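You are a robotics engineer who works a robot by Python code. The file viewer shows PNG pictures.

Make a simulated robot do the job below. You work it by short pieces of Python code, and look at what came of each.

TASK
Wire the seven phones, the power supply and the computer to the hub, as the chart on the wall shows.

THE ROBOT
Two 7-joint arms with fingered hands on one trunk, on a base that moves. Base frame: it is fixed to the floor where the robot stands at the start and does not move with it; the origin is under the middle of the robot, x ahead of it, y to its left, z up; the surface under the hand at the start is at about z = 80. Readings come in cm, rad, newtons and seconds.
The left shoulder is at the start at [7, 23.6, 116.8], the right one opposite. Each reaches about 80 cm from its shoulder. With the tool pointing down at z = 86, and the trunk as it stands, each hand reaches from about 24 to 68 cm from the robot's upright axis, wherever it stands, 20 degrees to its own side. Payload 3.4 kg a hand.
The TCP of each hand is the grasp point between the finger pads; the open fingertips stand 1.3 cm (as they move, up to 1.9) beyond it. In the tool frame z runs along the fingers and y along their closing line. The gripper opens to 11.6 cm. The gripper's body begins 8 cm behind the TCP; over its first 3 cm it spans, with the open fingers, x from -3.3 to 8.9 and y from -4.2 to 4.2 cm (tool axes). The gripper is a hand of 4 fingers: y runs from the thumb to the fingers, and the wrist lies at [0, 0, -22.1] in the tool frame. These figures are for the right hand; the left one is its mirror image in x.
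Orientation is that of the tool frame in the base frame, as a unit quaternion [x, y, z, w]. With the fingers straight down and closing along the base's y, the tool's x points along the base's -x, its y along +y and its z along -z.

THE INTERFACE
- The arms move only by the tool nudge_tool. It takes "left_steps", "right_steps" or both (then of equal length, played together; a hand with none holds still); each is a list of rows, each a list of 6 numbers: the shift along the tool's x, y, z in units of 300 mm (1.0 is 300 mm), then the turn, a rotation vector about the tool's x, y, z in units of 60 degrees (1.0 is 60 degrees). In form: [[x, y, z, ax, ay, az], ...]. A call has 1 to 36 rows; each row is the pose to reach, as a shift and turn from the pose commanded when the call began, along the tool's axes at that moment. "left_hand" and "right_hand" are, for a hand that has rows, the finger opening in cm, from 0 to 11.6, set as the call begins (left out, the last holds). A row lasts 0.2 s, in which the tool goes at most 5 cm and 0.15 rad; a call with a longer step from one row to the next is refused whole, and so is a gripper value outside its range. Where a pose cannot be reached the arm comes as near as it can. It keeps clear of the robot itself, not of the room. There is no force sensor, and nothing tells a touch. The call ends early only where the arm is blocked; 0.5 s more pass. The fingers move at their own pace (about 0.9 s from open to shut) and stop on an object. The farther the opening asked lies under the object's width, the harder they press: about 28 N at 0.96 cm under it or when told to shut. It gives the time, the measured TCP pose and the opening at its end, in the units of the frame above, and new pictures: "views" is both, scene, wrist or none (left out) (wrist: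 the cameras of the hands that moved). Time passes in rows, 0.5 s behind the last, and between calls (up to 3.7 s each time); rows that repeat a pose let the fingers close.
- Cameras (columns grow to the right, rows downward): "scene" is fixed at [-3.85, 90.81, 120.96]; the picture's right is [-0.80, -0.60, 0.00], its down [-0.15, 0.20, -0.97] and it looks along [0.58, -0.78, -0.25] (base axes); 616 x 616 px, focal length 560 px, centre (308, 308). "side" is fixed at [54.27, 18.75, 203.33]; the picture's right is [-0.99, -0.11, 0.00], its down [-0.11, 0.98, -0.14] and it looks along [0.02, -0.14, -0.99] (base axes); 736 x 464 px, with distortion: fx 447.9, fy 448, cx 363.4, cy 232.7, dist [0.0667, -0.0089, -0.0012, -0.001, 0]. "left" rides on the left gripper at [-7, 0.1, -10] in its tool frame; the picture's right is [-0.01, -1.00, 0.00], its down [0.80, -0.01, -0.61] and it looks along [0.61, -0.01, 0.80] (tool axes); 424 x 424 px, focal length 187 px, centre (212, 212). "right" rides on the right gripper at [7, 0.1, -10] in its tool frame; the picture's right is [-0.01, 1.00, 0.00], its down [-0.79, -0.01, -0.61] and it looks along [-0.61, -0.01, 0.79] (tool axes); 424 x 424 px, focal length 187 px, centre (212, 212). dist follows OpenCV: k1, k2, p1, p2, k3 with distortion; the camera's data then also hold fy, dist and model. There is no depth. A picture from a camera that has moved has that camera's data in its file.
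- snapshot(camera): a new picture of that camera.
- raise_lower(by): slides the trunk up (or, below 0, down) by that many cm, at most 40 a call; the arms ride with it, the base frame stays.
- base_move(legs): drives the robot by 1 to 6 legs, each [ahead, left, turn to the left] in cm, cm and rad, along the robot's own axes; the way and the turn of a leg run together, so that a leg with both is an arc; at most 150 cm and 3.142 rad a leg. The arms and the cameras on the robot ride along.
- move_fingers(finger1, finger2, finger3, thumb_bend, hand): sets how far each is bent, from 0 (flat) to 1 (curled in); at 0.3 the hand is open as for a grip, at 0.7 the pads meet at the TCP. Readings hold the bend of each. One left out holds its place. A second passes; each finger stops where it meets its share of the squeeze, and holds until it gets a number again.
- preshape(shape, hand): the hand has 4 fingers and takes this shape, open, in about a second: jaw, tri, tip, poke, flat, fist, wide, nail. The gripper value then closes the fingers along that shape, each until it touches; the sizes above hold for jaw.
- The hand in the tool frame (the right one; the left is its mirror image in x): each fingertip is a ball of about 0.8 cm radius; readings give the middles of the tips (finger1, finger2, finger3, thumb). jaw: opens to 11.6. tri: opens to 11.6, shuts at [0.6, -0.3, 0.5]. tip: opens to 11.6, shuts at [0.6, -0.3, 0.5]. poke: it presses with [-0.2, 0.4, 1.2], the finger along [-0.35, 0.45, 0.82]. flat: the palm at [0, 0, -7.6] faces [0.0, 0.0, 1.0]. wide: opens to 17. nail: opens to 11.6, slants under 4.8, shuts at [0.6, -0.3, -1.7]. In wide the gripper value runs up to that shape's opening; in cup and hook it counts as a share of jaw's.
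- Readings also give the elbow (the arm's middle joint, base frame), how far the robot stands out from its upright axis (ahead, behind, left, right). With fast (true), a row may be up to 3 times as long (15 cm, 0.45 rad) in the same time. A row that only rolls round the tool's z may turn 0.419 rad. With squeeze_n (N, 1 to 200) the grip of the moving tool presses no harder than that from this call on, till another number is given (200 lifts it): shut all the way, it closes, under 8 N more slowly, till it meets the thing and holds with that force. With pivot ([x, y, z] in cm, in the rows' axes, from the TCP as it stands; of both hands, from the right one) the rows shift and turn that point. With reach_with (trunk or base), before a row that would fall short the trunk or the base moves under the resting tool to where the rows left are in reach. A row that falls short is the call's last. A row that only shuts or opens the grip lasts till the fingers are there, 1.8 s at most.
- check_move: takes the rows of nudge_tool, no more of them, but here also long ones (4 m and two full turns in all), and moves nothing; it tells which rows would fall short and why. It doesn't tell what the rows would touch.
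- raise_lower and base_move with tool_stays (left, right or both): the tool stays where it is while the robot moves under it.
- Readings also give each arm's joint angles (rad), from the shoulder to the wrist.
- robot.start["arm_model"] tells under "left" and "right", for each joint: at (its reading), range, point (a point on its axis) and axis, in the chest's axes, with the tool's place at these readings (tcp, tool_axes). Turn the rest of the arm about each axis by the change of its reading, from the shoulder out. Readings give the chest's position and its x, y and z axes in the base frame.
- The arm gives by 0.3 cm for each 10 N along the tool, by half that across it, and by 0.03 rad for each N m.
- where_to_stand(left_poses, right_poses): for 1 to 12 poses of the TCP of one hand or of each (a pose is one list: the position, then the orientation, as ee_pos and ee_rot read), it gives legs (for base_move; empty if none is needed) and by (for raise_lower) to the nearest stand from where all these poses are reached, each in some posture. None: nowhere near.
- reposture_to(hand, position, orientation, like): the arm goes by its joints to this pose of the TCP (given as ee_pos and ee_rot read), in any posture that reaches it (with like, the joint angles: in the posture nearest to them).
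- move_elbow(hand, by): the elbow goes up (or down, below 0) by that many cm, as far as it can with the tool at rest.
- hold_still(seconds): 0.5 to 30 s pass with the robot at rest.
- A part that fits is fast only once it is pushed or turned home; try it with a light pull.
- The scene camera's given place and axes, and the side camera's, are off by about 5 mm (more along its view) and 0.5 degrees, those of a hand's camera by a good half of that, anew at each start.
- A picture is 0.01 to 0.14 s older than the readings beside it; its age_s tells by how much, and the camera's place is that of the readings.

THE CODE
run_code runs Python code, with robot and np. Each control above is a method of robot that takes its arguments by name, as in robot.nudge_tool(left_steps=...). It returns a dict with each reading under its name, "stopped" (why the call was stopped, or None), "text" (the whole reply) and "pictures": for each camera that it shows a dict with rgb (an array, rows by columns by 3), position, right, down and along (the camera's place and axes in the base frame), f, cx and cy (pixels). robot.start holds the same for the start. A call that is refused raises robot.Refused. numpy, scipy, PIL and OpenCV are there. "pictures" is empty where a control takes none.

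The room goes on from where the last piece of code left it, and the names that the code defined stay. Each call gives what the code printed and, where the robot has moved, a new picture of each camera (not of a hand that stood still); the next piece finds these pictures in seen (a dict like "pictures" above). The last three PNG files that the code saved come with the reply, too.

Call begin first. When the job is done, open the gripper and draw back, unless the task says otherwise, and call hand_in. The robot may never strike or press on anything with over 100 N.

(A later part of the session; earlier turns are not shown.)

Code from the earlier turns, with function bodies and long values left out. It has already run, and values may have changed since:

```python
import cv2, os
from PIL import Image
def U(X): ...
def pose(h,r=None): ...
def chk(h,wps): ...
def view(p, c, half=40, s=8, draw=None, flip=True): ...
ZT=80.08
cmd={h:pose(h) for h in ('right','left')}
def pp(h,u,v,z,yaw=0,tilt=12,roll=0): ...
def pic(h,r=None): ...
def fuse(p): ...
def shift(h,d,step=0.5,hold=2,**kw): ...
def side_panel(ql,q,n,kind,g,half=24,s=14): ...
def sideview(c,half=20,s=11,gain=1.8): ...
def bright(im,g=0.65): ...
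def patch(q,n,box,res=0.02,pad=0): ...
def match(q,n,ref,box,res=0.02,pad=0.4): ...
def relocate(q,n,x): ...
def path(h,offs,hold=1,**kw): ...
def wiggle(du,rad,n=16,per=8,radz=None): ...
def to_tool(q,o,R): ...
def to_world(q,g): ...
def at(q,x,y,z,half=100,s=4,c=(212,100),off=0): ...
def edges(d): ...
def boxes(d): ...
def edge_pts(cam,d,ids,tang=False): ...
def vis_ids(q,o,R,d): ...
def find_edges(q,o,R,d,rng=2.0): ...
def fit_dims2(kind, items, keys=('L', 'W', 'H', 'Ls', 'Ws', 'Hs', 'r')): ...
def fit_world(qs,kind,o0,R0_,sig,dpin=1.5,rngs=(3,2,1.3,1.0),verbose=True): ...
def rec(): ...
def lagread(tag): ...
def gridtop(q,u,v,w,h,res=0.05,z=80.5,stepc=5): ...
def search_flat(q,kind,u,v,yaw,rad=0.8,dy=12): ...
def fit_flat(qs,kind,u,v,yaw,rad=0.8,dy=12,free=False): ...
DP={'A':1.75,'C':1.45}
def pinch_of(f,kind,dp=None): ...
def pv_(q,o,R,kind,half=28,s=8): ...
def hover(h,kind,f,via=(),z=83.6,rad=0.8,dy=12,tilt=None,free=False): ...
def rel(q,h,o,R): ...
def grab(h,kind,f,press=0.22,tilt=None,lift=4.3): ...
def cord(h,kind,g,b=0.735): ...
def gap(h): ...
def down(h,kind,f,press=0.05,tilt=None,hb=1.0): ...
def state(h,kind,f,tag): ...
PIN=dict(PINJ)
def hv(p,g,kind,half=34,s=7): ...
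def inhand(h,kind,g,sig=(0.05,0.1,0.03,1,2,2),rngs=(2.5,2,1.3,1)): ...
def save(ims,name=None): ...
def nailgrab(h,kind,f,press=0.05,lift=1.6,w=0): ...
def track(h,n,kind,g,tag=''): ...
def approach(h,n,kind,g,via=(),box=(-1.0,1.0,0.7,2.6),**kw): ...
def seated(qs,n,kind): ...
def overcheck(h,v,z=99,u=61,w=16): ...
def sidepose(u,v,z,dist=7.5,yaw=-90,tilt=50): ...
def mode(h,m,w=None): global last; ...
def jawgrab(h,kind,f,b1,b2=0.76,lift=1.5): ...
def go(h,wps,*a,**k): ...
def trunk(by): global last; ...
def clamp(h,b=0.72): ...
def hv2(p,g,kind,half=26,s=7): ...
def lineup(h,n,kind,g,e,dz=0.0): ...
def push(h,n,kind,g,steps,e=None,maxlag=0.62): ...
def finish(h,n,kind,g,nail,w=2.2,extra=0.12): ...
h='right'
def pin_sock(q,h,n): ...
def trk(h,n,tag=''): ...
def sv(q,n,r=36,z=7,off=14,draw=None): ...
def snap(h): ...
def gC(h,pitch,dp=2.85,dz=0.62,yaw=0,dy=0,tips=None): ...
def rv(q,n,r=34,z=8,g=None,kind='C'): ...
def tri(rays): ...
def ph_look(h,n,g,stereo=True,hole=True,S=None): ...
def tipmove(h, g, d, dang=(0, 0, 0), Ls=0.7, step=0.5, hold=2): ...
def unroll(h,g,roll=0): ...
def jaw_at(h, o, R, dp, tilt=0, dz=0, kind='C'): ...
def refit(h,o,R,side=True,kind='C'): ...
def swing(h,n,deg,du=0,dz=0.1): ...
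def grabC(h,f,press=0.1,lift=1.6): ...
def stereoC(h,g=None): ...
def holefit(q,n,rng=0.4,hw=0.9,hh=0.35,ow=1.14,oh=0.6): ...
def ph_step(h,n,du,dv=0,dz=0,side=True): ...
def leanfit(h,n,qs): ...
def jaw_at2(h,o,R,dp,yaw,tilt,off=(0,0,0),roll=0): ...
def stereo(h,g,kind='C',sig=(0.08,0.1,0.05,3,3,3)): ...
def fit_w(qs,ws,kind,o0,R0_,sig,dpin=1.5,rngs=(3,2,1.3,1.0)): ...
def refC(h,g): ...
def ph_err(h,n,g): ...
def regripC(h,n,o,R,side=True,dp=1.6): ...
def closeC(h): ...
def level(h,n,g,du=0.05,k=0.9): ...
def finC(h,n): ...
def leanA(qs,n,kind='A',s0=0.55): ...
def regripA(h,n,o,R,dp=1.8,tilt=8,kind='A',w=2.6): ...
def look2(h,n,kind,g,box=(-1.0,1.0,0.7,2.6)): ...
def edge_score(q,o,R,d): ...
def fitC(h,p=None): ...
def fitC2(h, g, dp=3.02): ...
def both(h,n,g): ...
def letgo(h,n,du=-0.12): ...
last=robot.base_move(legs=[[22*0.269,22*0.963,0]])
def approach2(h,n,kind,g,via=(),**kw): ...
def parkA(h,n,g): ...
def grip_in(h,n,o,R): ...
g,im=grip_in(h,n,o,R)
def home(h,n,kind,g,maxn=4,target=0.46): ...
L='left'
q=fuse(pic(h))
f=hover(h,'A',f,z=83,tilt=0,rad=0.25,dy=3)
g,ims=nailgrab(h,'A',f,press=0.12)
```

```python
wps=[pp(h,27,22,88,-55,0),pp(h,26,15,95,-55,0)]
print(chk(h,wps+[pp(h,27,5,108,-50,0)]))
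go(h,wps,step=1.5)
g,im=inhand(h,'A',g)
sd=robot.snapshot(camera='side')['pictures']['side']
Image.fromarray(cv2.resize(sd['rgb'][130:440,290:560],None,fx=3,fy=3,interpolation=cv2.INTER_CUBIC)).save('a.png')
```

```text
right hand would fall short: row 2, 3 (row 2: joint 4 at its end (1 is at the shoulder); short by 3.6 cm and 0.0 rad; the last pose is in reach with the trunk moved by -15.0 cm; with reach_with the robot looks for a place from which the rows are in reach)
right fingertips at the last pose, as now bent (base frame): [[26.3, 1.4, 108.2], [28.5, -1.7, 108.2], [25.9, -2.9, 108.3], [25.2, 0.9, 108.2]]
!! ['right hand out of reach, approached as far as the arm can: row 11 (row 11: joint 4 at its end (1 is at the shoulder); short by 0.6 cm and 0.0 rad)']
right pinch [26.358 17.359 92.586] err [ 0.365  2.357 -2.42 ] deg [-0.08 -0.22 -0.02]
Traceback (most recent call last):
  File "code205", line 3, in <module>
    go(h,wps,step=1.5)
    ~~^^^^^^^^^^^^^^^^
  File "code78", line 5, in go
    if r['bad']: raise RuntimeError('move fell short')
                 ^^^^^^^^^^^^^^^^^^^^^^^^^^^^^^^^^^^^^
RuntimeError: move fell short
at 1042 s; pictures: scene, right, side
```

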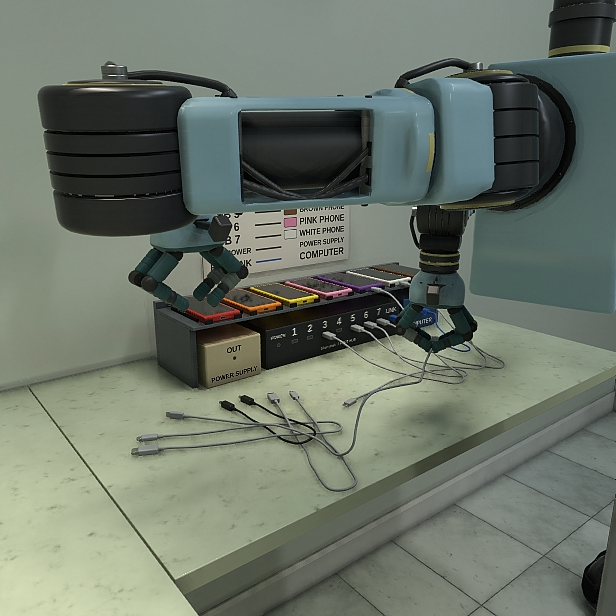

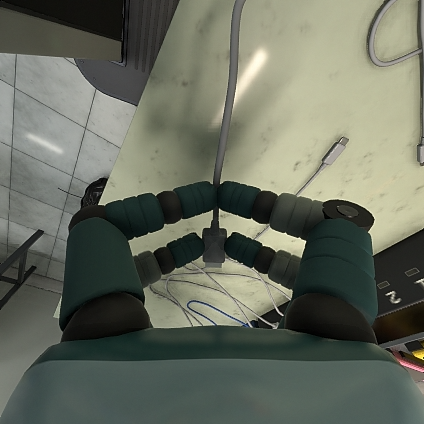

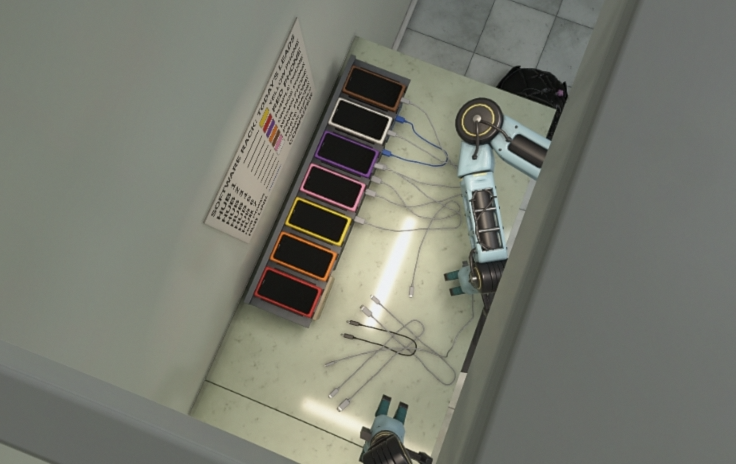

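```python
cmd[h]=pose(h)
for wps in ([pp(h,32,14,94,-55,0),pp(h,36,6,99,-55,0),pp(h,38,-2,104,-55,0)],[pp(h,30,16,93,-55,0),pp(h,33,6,96,-55,0),pp(h,35,-4,98,-55,0)],[pp(h,30,16,92,-55,0),pp(h,31,6,92,-55,0),pp(h,31,-6,94,-60,0)]):
    print(chk(h,wps))
print(last['chest position'])
def sidepic(name='a.png',box=(290,130,560,440),s=3):
    sd=robot.snapshot(camera='side')['pictures']['side']
    Image.fromarray(cv2.resize(sd['rgb'][box[1]:box[3],box[0]:box[2]],None,fx=s,fy=s,interpolation=cv2.INTER_CUBIC)).save(name)
sidepic()
```

```text
right hand would fall short: row 2, 3 (row 2: joint 4 at its end (1 is at the shoulder); short by 6.9 cm and 0.0 rad; another posture of the arm reaches the last pose; with reach_with the robot looks for a place from which the rows are in reach)
right fingertips at the last pose, as now bent (base frame): [[35.6, -8.2, 104.1], [37.5, -11.6, 104.1], [34.9, -12.5, 104.2], [34.5, -8.6, 104.1]]
right hand would fall short: row 2, 3 (row 2: joint 4 at its end (1 is at the shoulder); short by 8.5 cm and 0.0 rad; the last pose is in reach with the trunk moved by 10.0 cm; with reach_with the robot looks for a place from which the rows are in reach)
right fingertips at the last pose, as now bent (base frame): [[32.1, -9.4, 98.1], [34.1, -12.7, 98.1], [31.4, -13.6, 98.2], [31.0, -9.8, 98.1]]
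right hand would fall short: row 2, 3 (row 2: joint 4 at its end (1 is at the shoulder); short by 7.4 cm and 0.0 rad; the last pose is in reach with the trunk moved by 10.0 cm; with reach_with the robot looks for a place from which the rows are in reach)
right fingertips at the last pose, as now bent (base frame): [[28.1, -10.2, 94.1], [29.7, -13.7, 94.1], [27.0, -14.4, 94.2], [26.9, -10.5, 94.1]]
[6.21, 20.98, 122.18]
at 1042 s; pictures: scene, side, a.png
```

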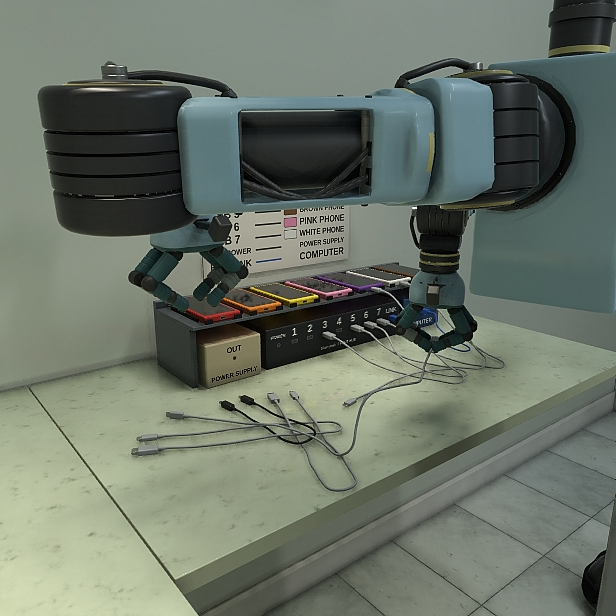

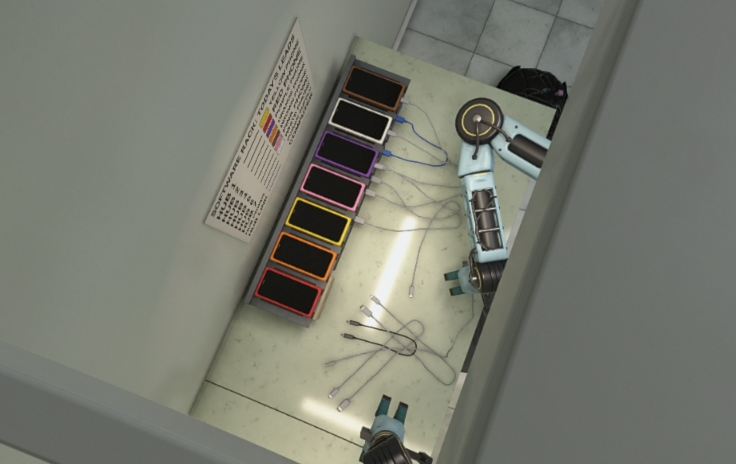

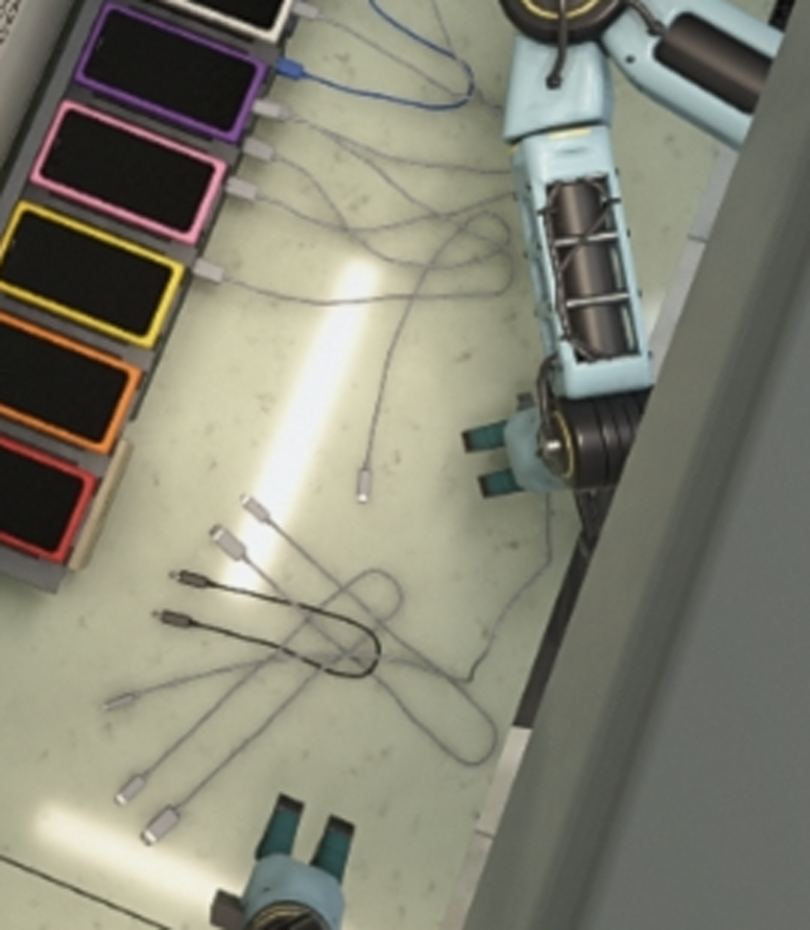

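```python
print(last['trunk travel left (down, up)'])
trunk(15)
g,im=inhand(h,'A',g);save([im])
for wps in ([pp(h,28,10,104,-55,0),pp(h,30,0,102,-55,0)],[pp(h,28,10,102,-55,0),pp(h,30,-4,98,-55,0)]):
    print(chk(h,wps))
sidepic()
```

```text
[-72.7, 21.3]
trunk [-87.7, 6.3] [6.09, 20.96, 136.88] None
Traceback (most recent call last):
  File "code207", line 3, in <module>
    g,im=inhand(h,'A',g);save([im])
         ~~~~~~^^^^^^^^^
  File "code60", line 5, in inhand
    p=pic(h);g=fit_hand(p,kind,*g,sig=sig,dpin=DP[kind],rngs=rngs);t=p['tips']
  File "code25", line 5, in pic
    p=_pic(h,r);ALL.append({k:v for k,v in p.items() if k!='rgb'});return p
  File "code10", line 4, in pic
    p=r['pictures'][h]; p['tcp']=pose(h,r); p['tips']=np.array(r[h+'_fingertips']); p['hand']=h; p['q']=r[h+'_joint angles']; p['t']=r['t']; return p
      ~~~~~~~~~~~~~^^^
KeyError: 'right'
at 1044 s; pictures: scene, right, left, side
```

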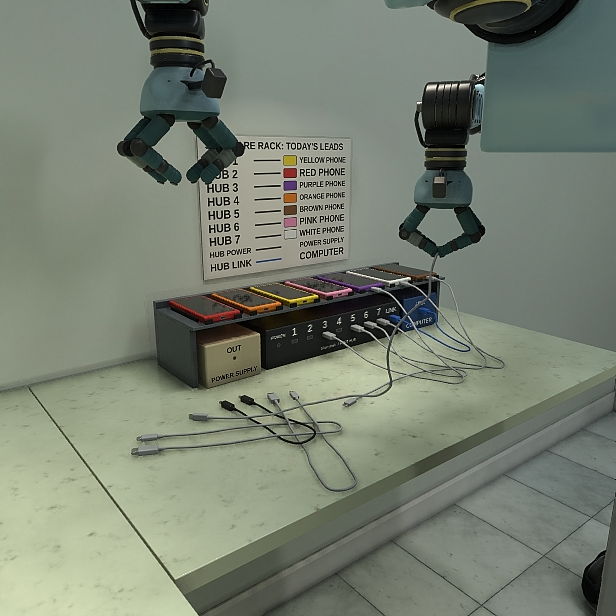

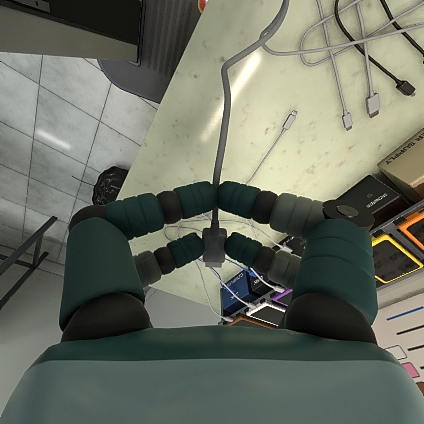

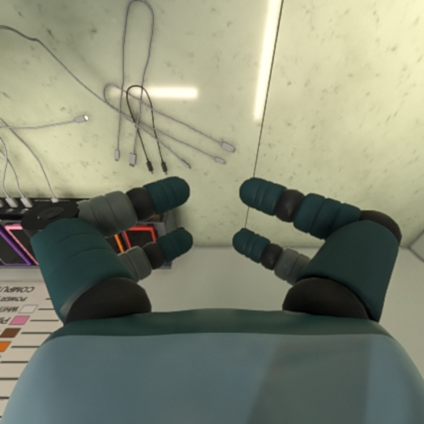

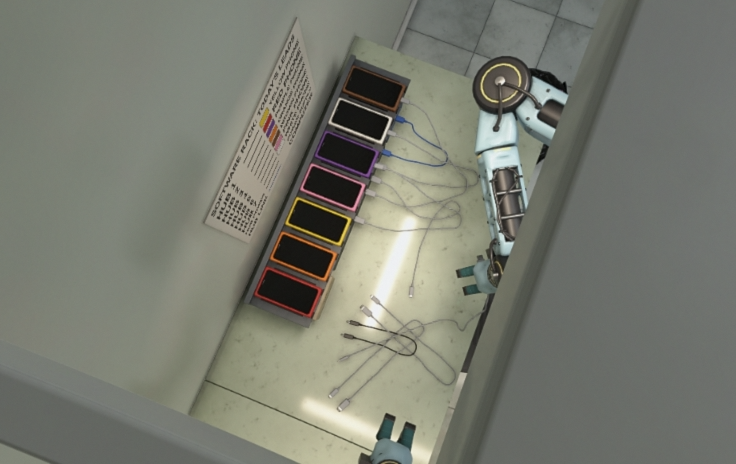

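```python
for wps in ([pp(h,27,10,104,-55,0),pp(h,27,0,100,-55,0)],[pp(h,27,10,102,-55,0),pp(h,28,-6,98,-55,0)],[pp(h,27,10,102,-55,0),pp(h,28,-12,96,-60,0)]):
    print(chk(h,wps))
sidepic()
```

```text
right hand would fall short: row 1, 2 (row 1: joint 4 at its end (1 is at the shoulder); short by 8.0 cm and 0.0 rad; the last pose is in reach with the trunk moved by 5.0 cm; with reach_with the robot looks for a place from which the rows are in reach)
right fingertips at the last pose, as now bent (base frame): [[25.4, -3.5, 100.0], [27.3, -6.9, 100.0], [24.7, -7.8, 100.1], [24.3, -3.9, 100.0]]
right hand would fall short: row 1, 2 (row 1: joint 4 at its end (1 is at the shoulder); short by 8.8 cm and 0.0 rad; another posture of the arm reaches the last pose; with reach_with the robot looks for a place from which the rows are in reach)
right fingertips at the last pose, as now bent (base frame): [[24.8, -9.6, 98.0], [26.7, -12.9, 98.0], [24.0, -13.8, 98.1], [23.6, -10.0, 98.0]]
right hand would fall short: row 1, 2 (row 1: joint 4 at its end (1 is at the shoulder); short by 8.8 cm and 0.0 rad; another posture of the arm reaches the last pose; with reach_with the robot looks for a place from which the rows are in reach)
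right fingertips at the last pose, as now bent (base frame): [[23.5, -15.3, 96.0], [25.1, -18.8, 96.0], [22.4, -19.5, 96.1], [22.3, -15.6, 96.0]]
at 1045 s; pictures: scene, side, a.png
```

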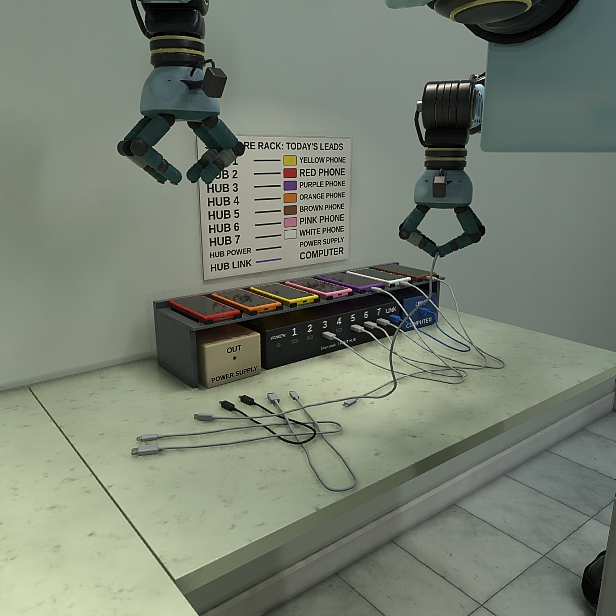

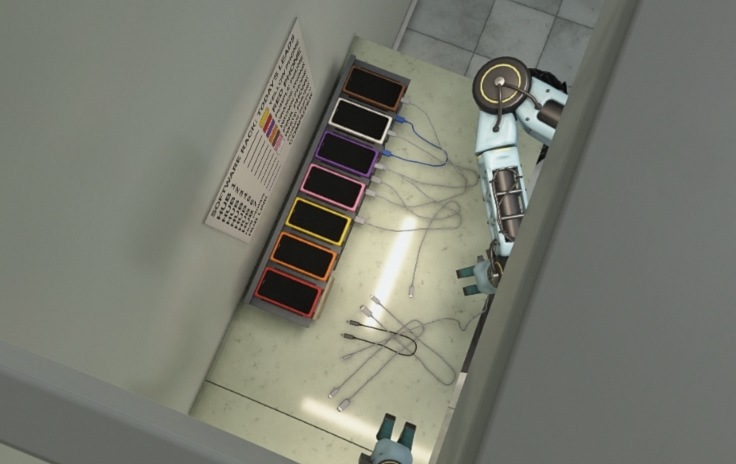

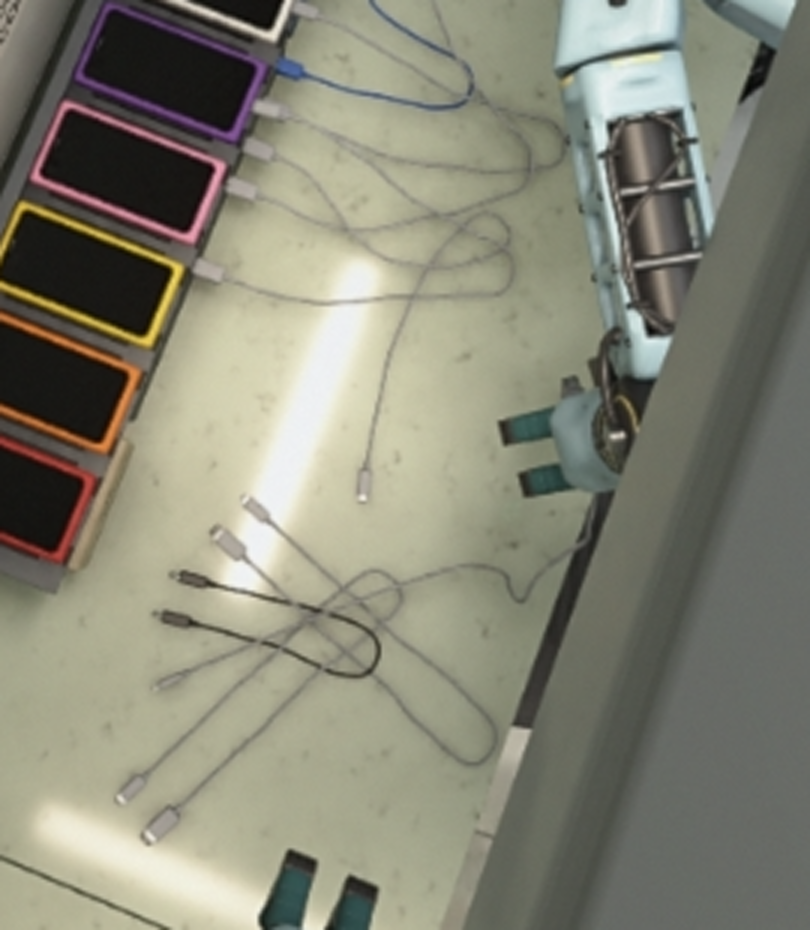

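```python
def basev(d,**kw):
    global last
    last=robot.base_move(legs=[[d*0.269,d*0.963,0]],**kw)
    for k in cmd: cmd[k]=pose(k)
    print('base',U(np.array(last['chest position'])).round(2),last['stopped'])
basev(-16)
shift(h,[0,0,0],hold=1)
g,im=inhand(h,'A',g);save([im])
sidepic()
```

```text
base [  0.47   5.9  136.89] None
in hand: shift [-0.017  0.023  0.009] roll,pitch,yaw [ 1.7  1.7 -0.9] n 57 med px 0.2
  pinch in plug [-1.82 -0.07  0.51] gaps 1.18 -0.47 pitch in hand 2.0
at 1048 s; pictures: scene, right, left, side, p3.png, a.png
```

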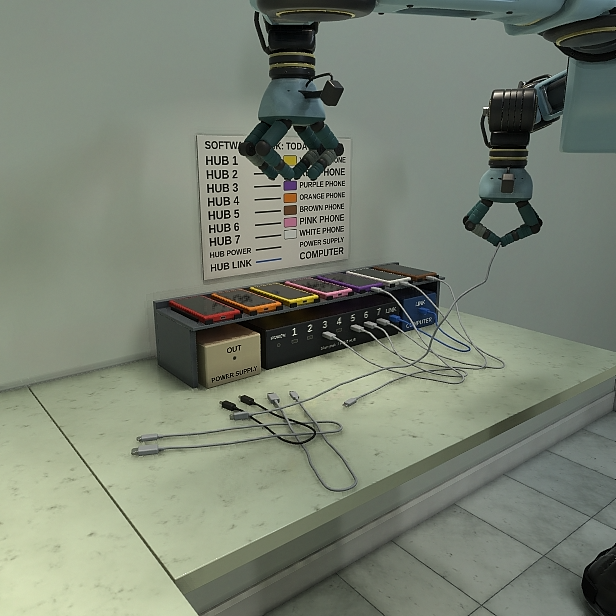

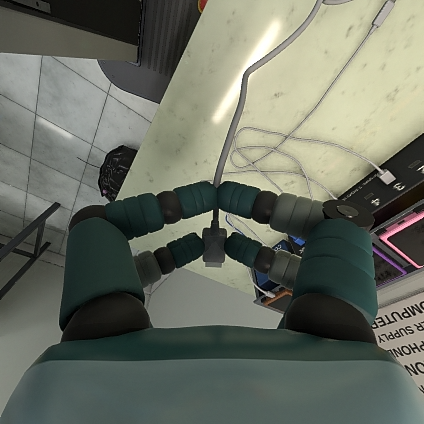

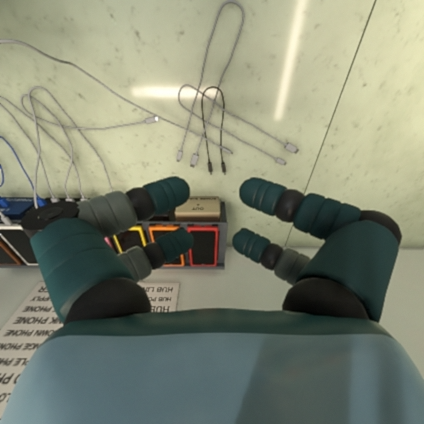

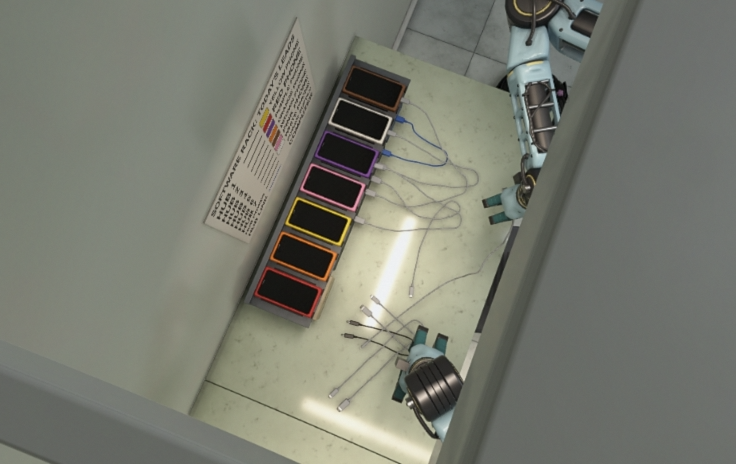

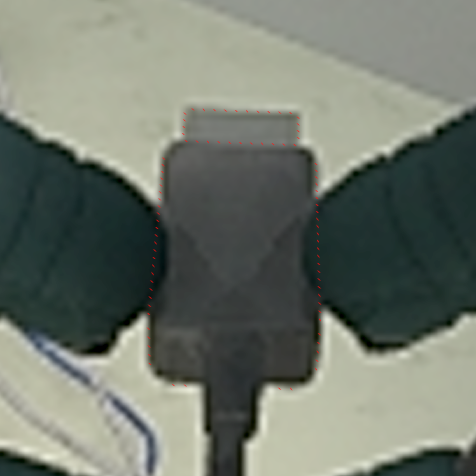

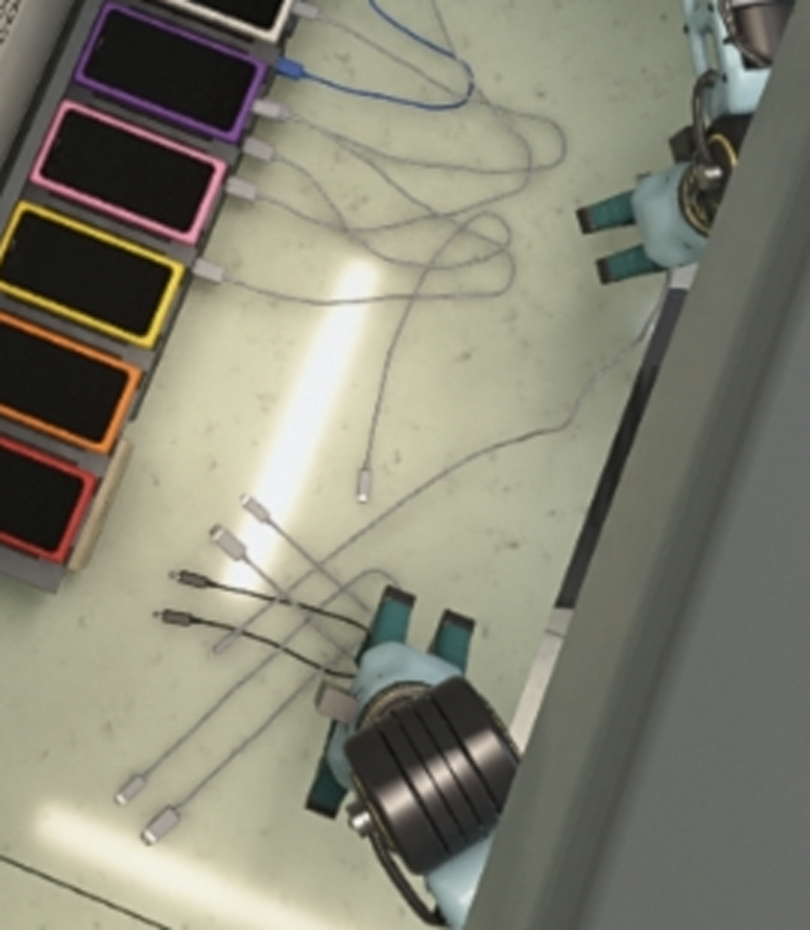

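```python
trunk(5.5)
basev(-6)
shift(h,[0,0,0],hold=1)
g,im=inhand(h,'A',g)
sidepic()
print(U(cmd[h][0]+cmd[h][1]@PIN[h]))
a=U(cmd[h][0]+cmd[h][1]@PIN[h])
for wps in ([pp(h,a[0],a[1],a[2]+8,-55,0)],[pp(h,a[0]-4,a[1]+4,a[2]+12,-55,0)],[pp(h,a[0]+4,a[1]-4,a[2]+8,-55,0)]):
    print(chk(h,wps))
```

```text
trunk [-93.0, 1.0] [1.91, 5.52, 142.31] None
base [  0.49   0.21 142.35] None
in hand: shift [-0.015  0.001  0.007] roll,pitch,yaw [0.2 0.3 0.1] n 58 med px 0.2
  pinch in plug [-1.81 -0.07  0.5 ] gaps 1.18 -0.47 pitch in hand 2.3
[ 26.464  -4.069 113.105]
right hand would fall short: row 1 (row 1: joint 4 at its end (1 is at the shoulder); short by 7.9 cm and 0.0 rad; the last pose is in reach with the trunk moved by -10.0 cm; with reach_with the robot looks for a place from which the rows are in reach)
right fingertips at the last pose, as now bent (base frame): [[23.8, -7.1, 121.1], [25.7, -10.5, 121.1], [23.1, -11.4, 121.2], [22.7, -7.5, 121.1]]
right hand would fall short: row 1 (row 1: joint 4 at its end (1 is at the shoulder); short by 12.4 cm and 0.0 rad; another posture of the arm reaches the last pose; with reach_with the robot looks for a place from which the rows are in reach)
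right fingertips at the last pose, as now bent (base frame): [[21.0, -2.2, 125.1], [22.9, -5.6, 125.1], [20.3, -6.5, 125.2], [19.9, -2.6, 125.1]]
right hand would fall short: row 1 (row 1: joint 4 at its end (1 is at the shoulder); short by 9.6 cm and 0.0 rad; the last pose is in reach with the trunk moved by -10.0 cm; with reach_with the robot looks for a place from which the rows are in reach)
right fingertips at the last pose, as now bent (base frame): [[26.6, -12.1, 121.1], [28.5, -15.4, 121.1], [25.9, -16.3, 121.2], [25.4, -12.5, 121.1]]
at 1052 s; pictures: scene, right, left, side, a.png
```

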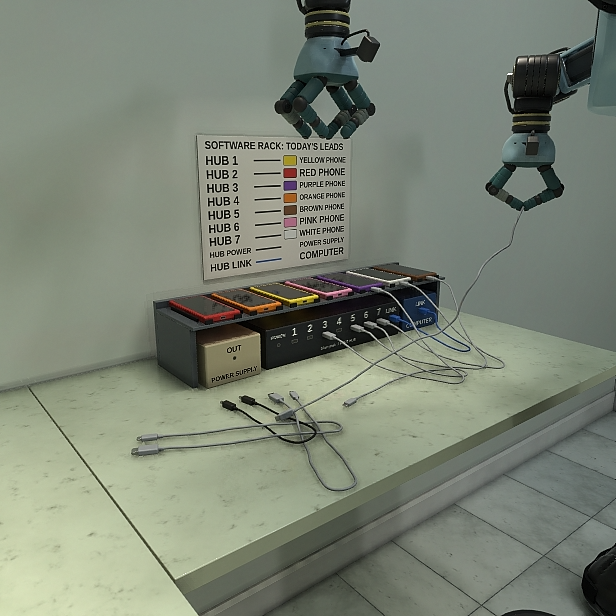

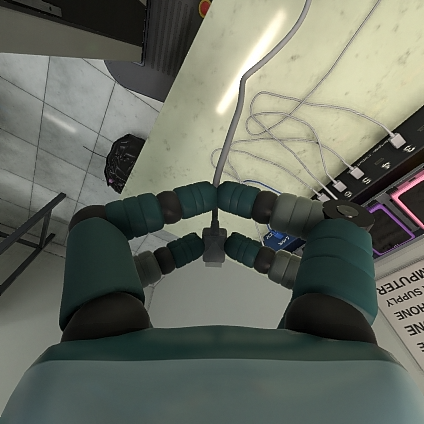

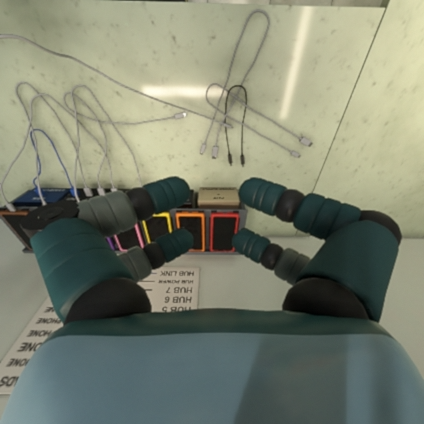

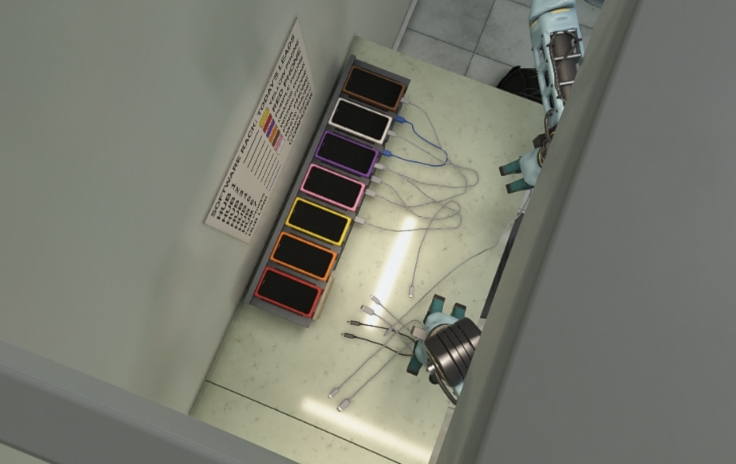

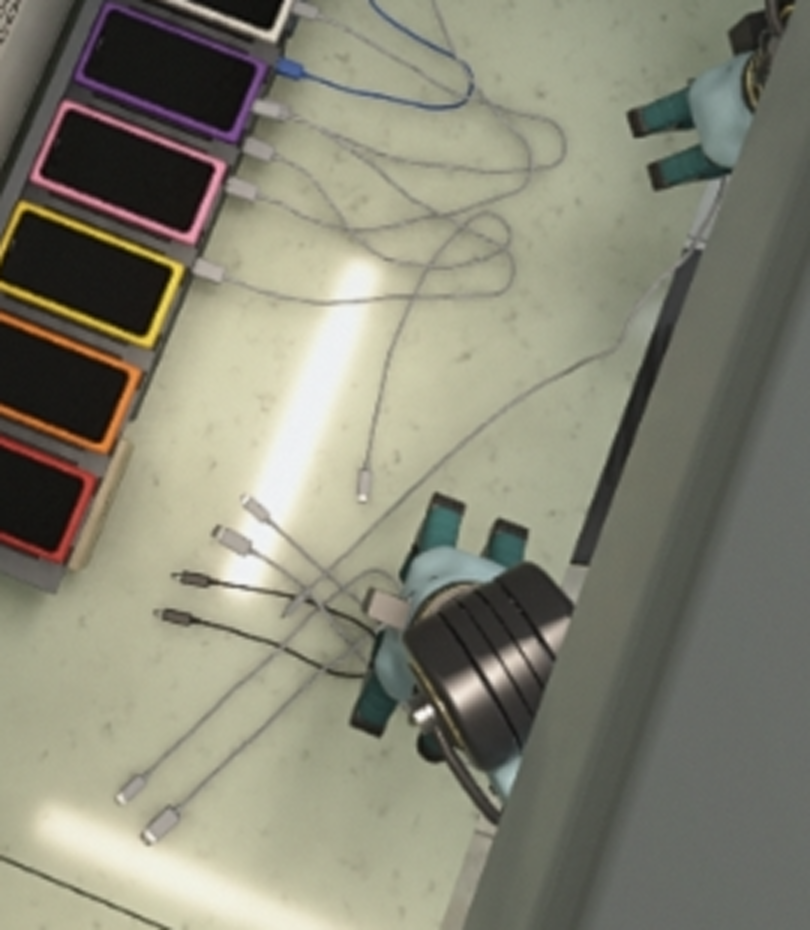

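```python
basev(22)
print(U(cmd[h][0]+cmd[h][1]@PIN[h]),last['right_joint angles'])
print([ (j['range']) for j in robot.start['arm_model']['right']['joints']] if 'joints' in robot.start['arm_model']['right'] else robot.start['arm_model']['right'])
for wps in ([pp(h,32,28,115,-55,0),pp(h,34,33,128,-55,0),pp(h,34,33,141,-55,0),pp(h,28,31,141,-55,0)],
            [pp(h,32,28,115,-45,0),pp(h,36,33,128,-30,0),pp(h,36,33,141,-30,0),pp(h,28,31,141,-30,0)]):
    print(chk(h,wps))
sidepic()
```

```text
base [  0.39  21.61 142.27] None
[ 26.494  17.345 113.173] [1.311, 0.71, -1.756, 2.52, 1.164, -1.534, 1.497]
{'at': [1.98793, 0.4571, -1.06273, 1.94866, 2.23594, -2.0094, 0.17471], 'range': [[-1.15192, 2.96706], [-0.40143, 2.56563], [-2.56563, 2.56563], [0.03491, 2.51327], [-2.86234, 2.86234], [-2.00713, 2.00713], [-3.00197, 3.00197]], 'point': [[6.78, -16.99, 0.01], [6.78, -23.68, 0.01], [13.51, -27.3, 3.0], [29.65, -33.51, 11.71], [30.45, -25.2, 17.44], [27.17, -6.81, 26.21], [27.19, -6.8, 20.71]], 'axis': [[0.0, -1.0, -0.0006], [0.4068, 0.0005, -0.9135], [0.8197, -0.4416, 0.3647], [-0.5515, -0.437, 0.7105], [-0.1589, 0.8912, 0.4248], [0.9847, 0.1742, 0.0029], [0.0028, 0.0007, -1.0]], 'slides': [False, False, False, False, False, False, False], 'tcp': [27.23, -6.79, 4.07], 'tool_axes': [[-1.0, -0.0004, -0.0028], [-0.0004, 1.0, 0.0007], [0.0028, 0.0007, -1.0]]}
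every row is in reach
right fingertips at the last pose, as now bent (base frame): [[34.7, 26.2, 140.9], [36.6, 22.9, 140.9], [33.9, 22.0, 141.0], [33.5, 25.8, 140.9]]
every row is in reach
right fingertips at the last pose, as now bent (base frame): [[33.1, 25.6, 140.9], [36.3, 23.4, 140.9], [34.3, 21.4, 141.0], [32.2, 24.8, 140.9]]
at 1056 s; pictures: scene, right, left, side, a.png
```

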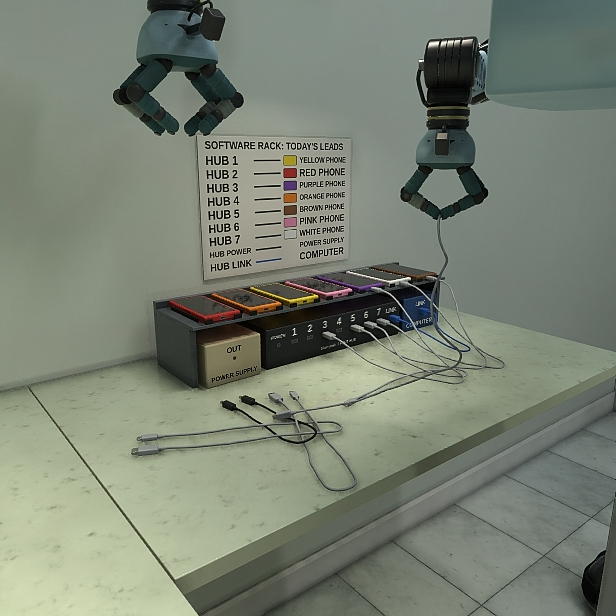

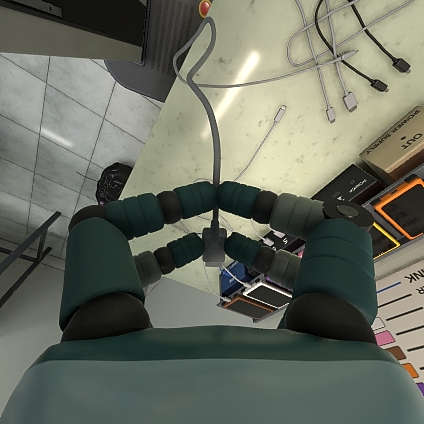

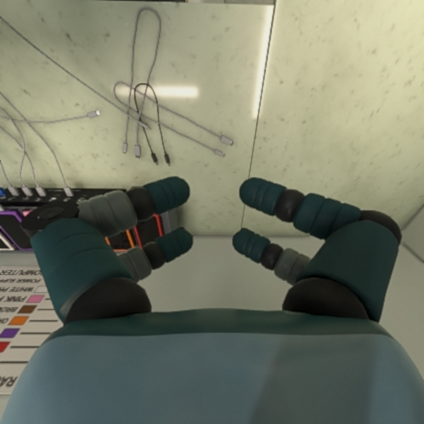

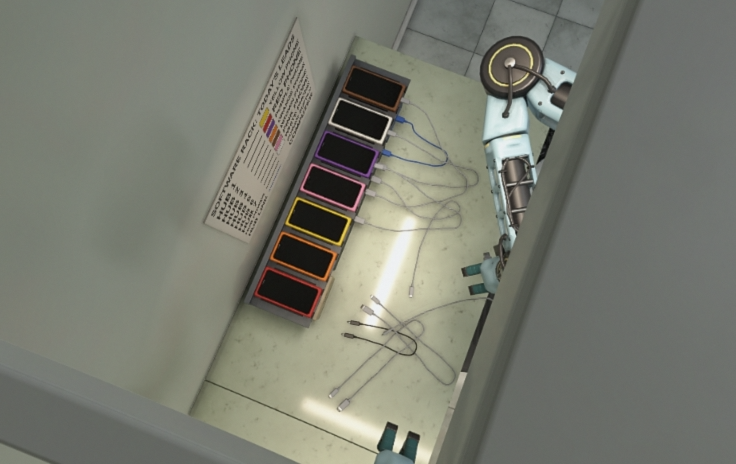

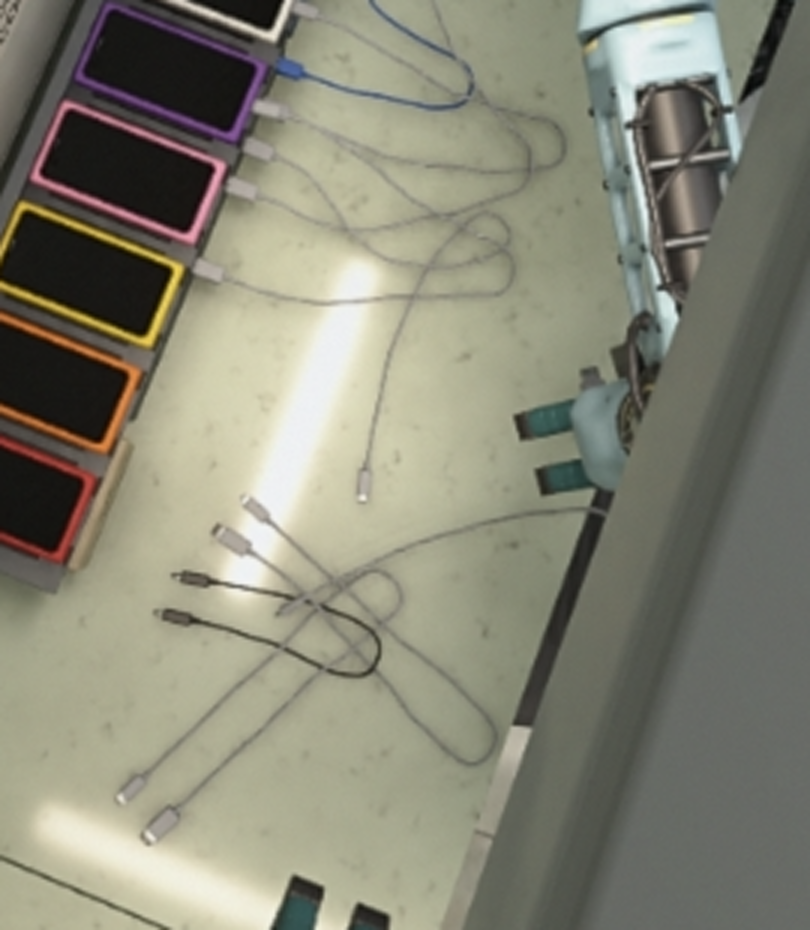

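```python
go(h,[pp(h,32,28,115,-55,0),pp(h,35,34,128,-55,0),pp(h,35,34,138,-55,0)],step=1.2)
g,im=inhand(h,'A',g)
def scenepic(name='b.png',box=(120,250,520,520),s=3):
    sd=robot.snapshot(camera='scene')['pictures']['scene']
    Image.fromarray(cv2.resize(sd['rgb'][box[1]:box[3],box[0]:box[2]],None,fx=s,fy=s,interpolation=cv2.INTER_CUBIC)).save(name)
scenepic()
```

```text
right pinch [ 34.895  34.187 137.865] err [-0.105  0.181 -0.14 ] deg [-0.15 -0.07  0.07]
in hand: shift [-0.023  0.031 -0.011] roll,pitch,yaw [ 0.   1.7 -3.8] n 15 med px 0.2
  pinch in plug [-1.83 -0.03  0.75] gaps 0.47 -0.47 pitch in hand 4.1
at 1064 s; pictures: scene, right, side, b.png
```

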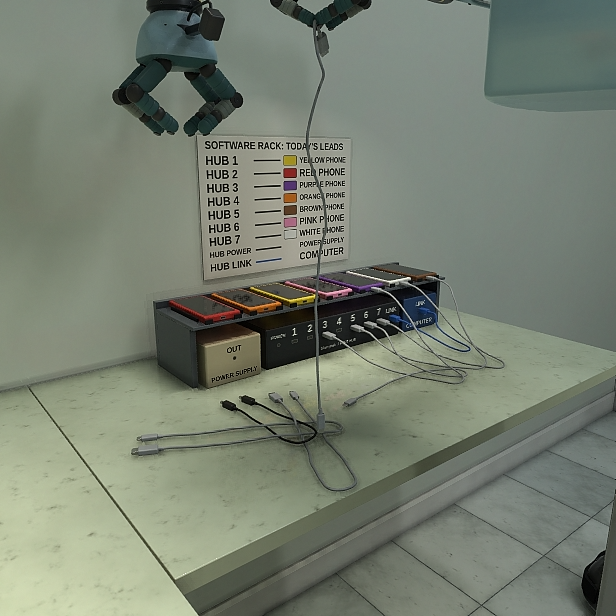

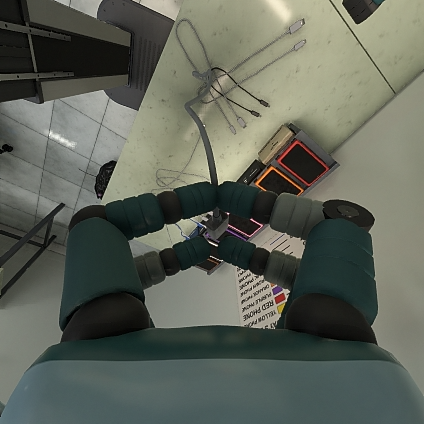

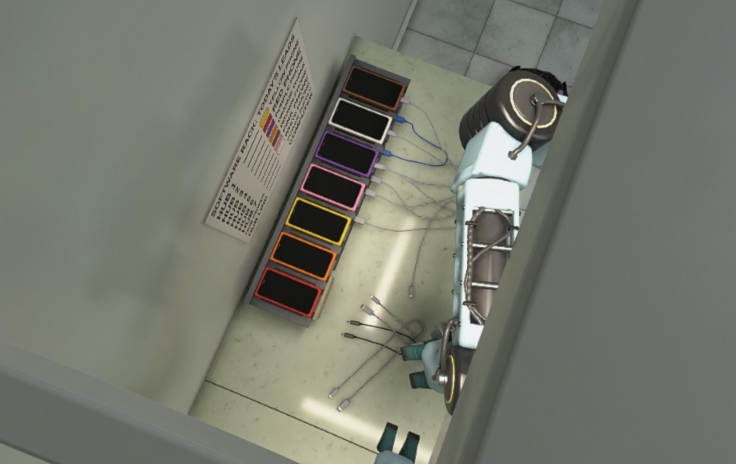

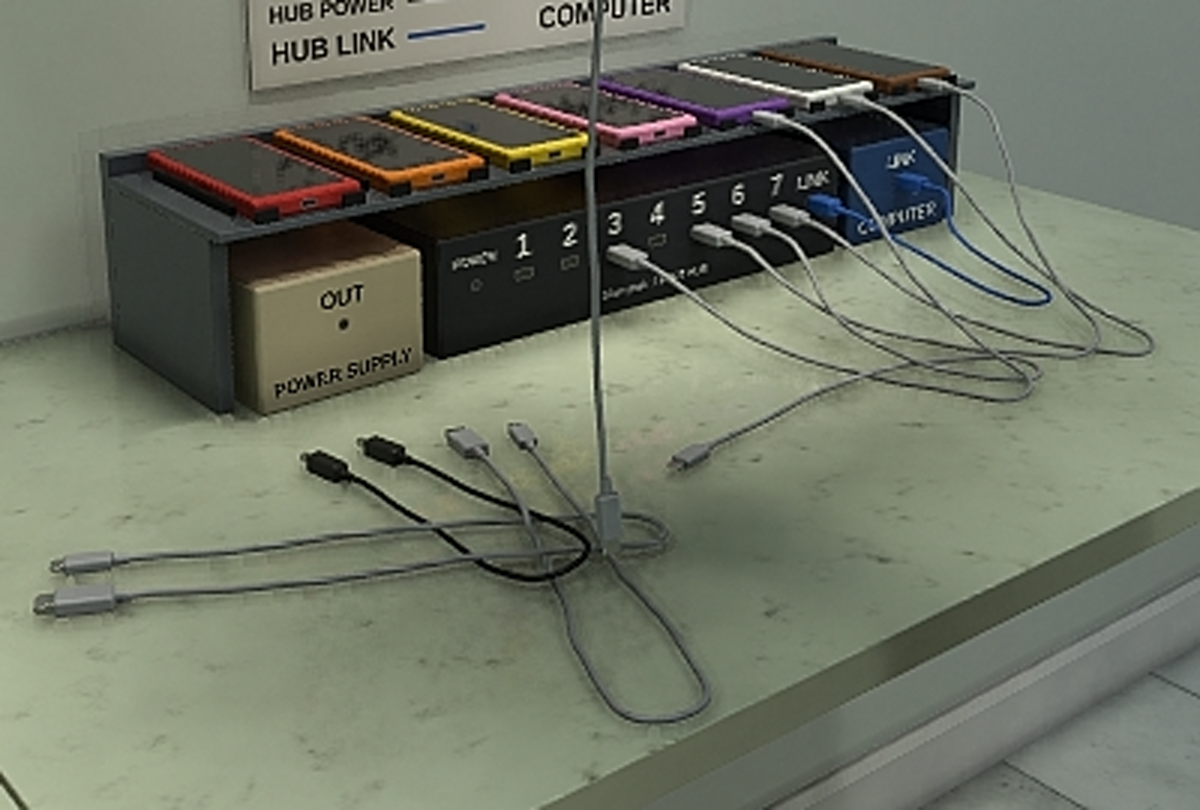

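```python
wps=[pp(h,25,32,138,-55,0),pp(h,25,31,135,-55,0),pp(h,25,25,130,-55,0)]
print(chk(h,wps))
go(h,wps[:1],step=0.8)
robot.hold_still(seconds=1.5)
go(h,wps[1:],step=0.6)
scenepic(box=(200,0,560,520),s=2)
p=pic(h);save([bright(view(p,(212,225),50,6),.7)])
```

```text
every row is in reach
right fingertips at the last pose, as now bent (base frame): [[30.2, 21.1, 130.0], [31.8, 17.6, 130.3], [29.9, 16.9, 130.3], [29.1, 20.7, 130.0]]
right pinch [ 25.025  32.199 137.865] err [ 0.025  0.194 -0.14 ] deg [-0.15 -0.07  0.07]
right pinch [ 24.829  25.05  129.993] err [-0.17   0.048 -0.01 ] deg [-0.04 -0.11  0.07]
at 1077 s; pictures: scene, right, side, b.png, p4.png
```

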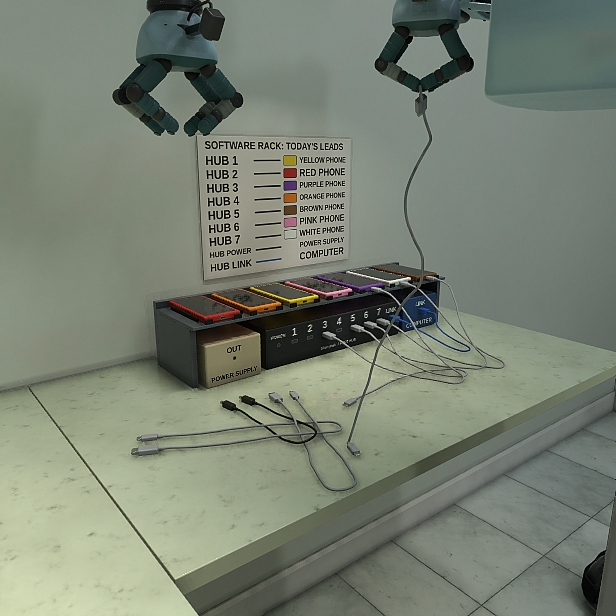

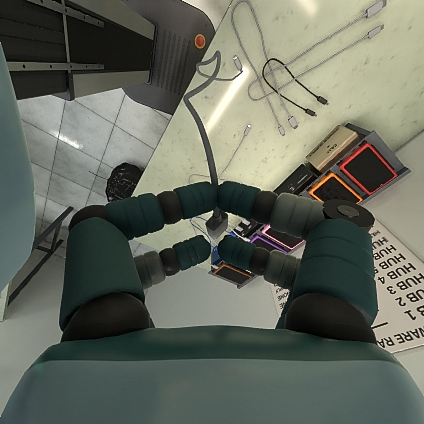

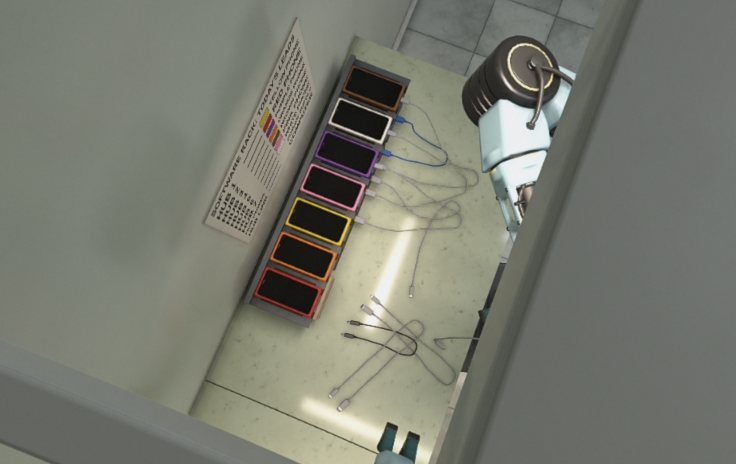

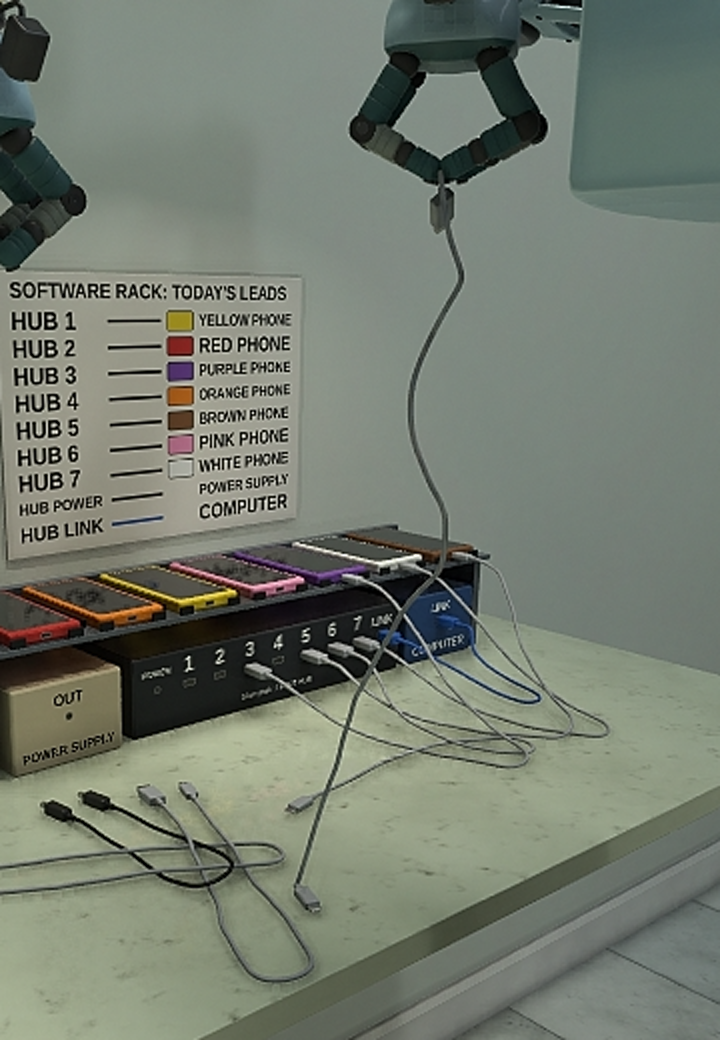

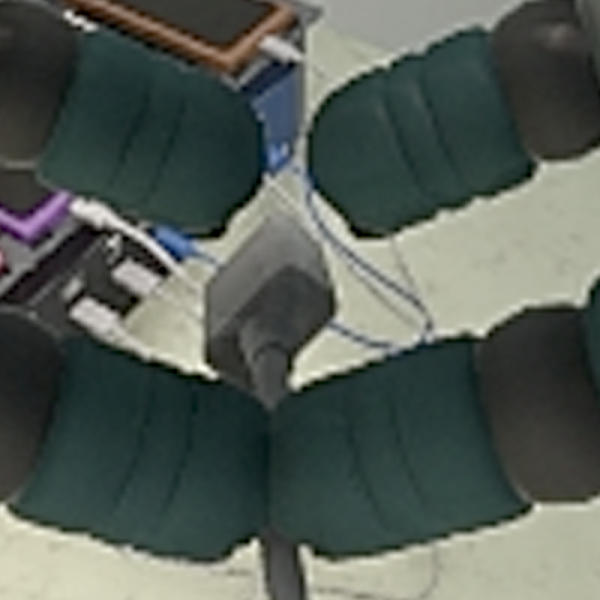

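```python
basev(-18)
sidepic();scenepic(box=(200,100,616,520),s=2)
```

```text
base [  0.7    3.12 142.11] None
at 1080 s; pictures: scene, right, left, side, a.png, b.png
```

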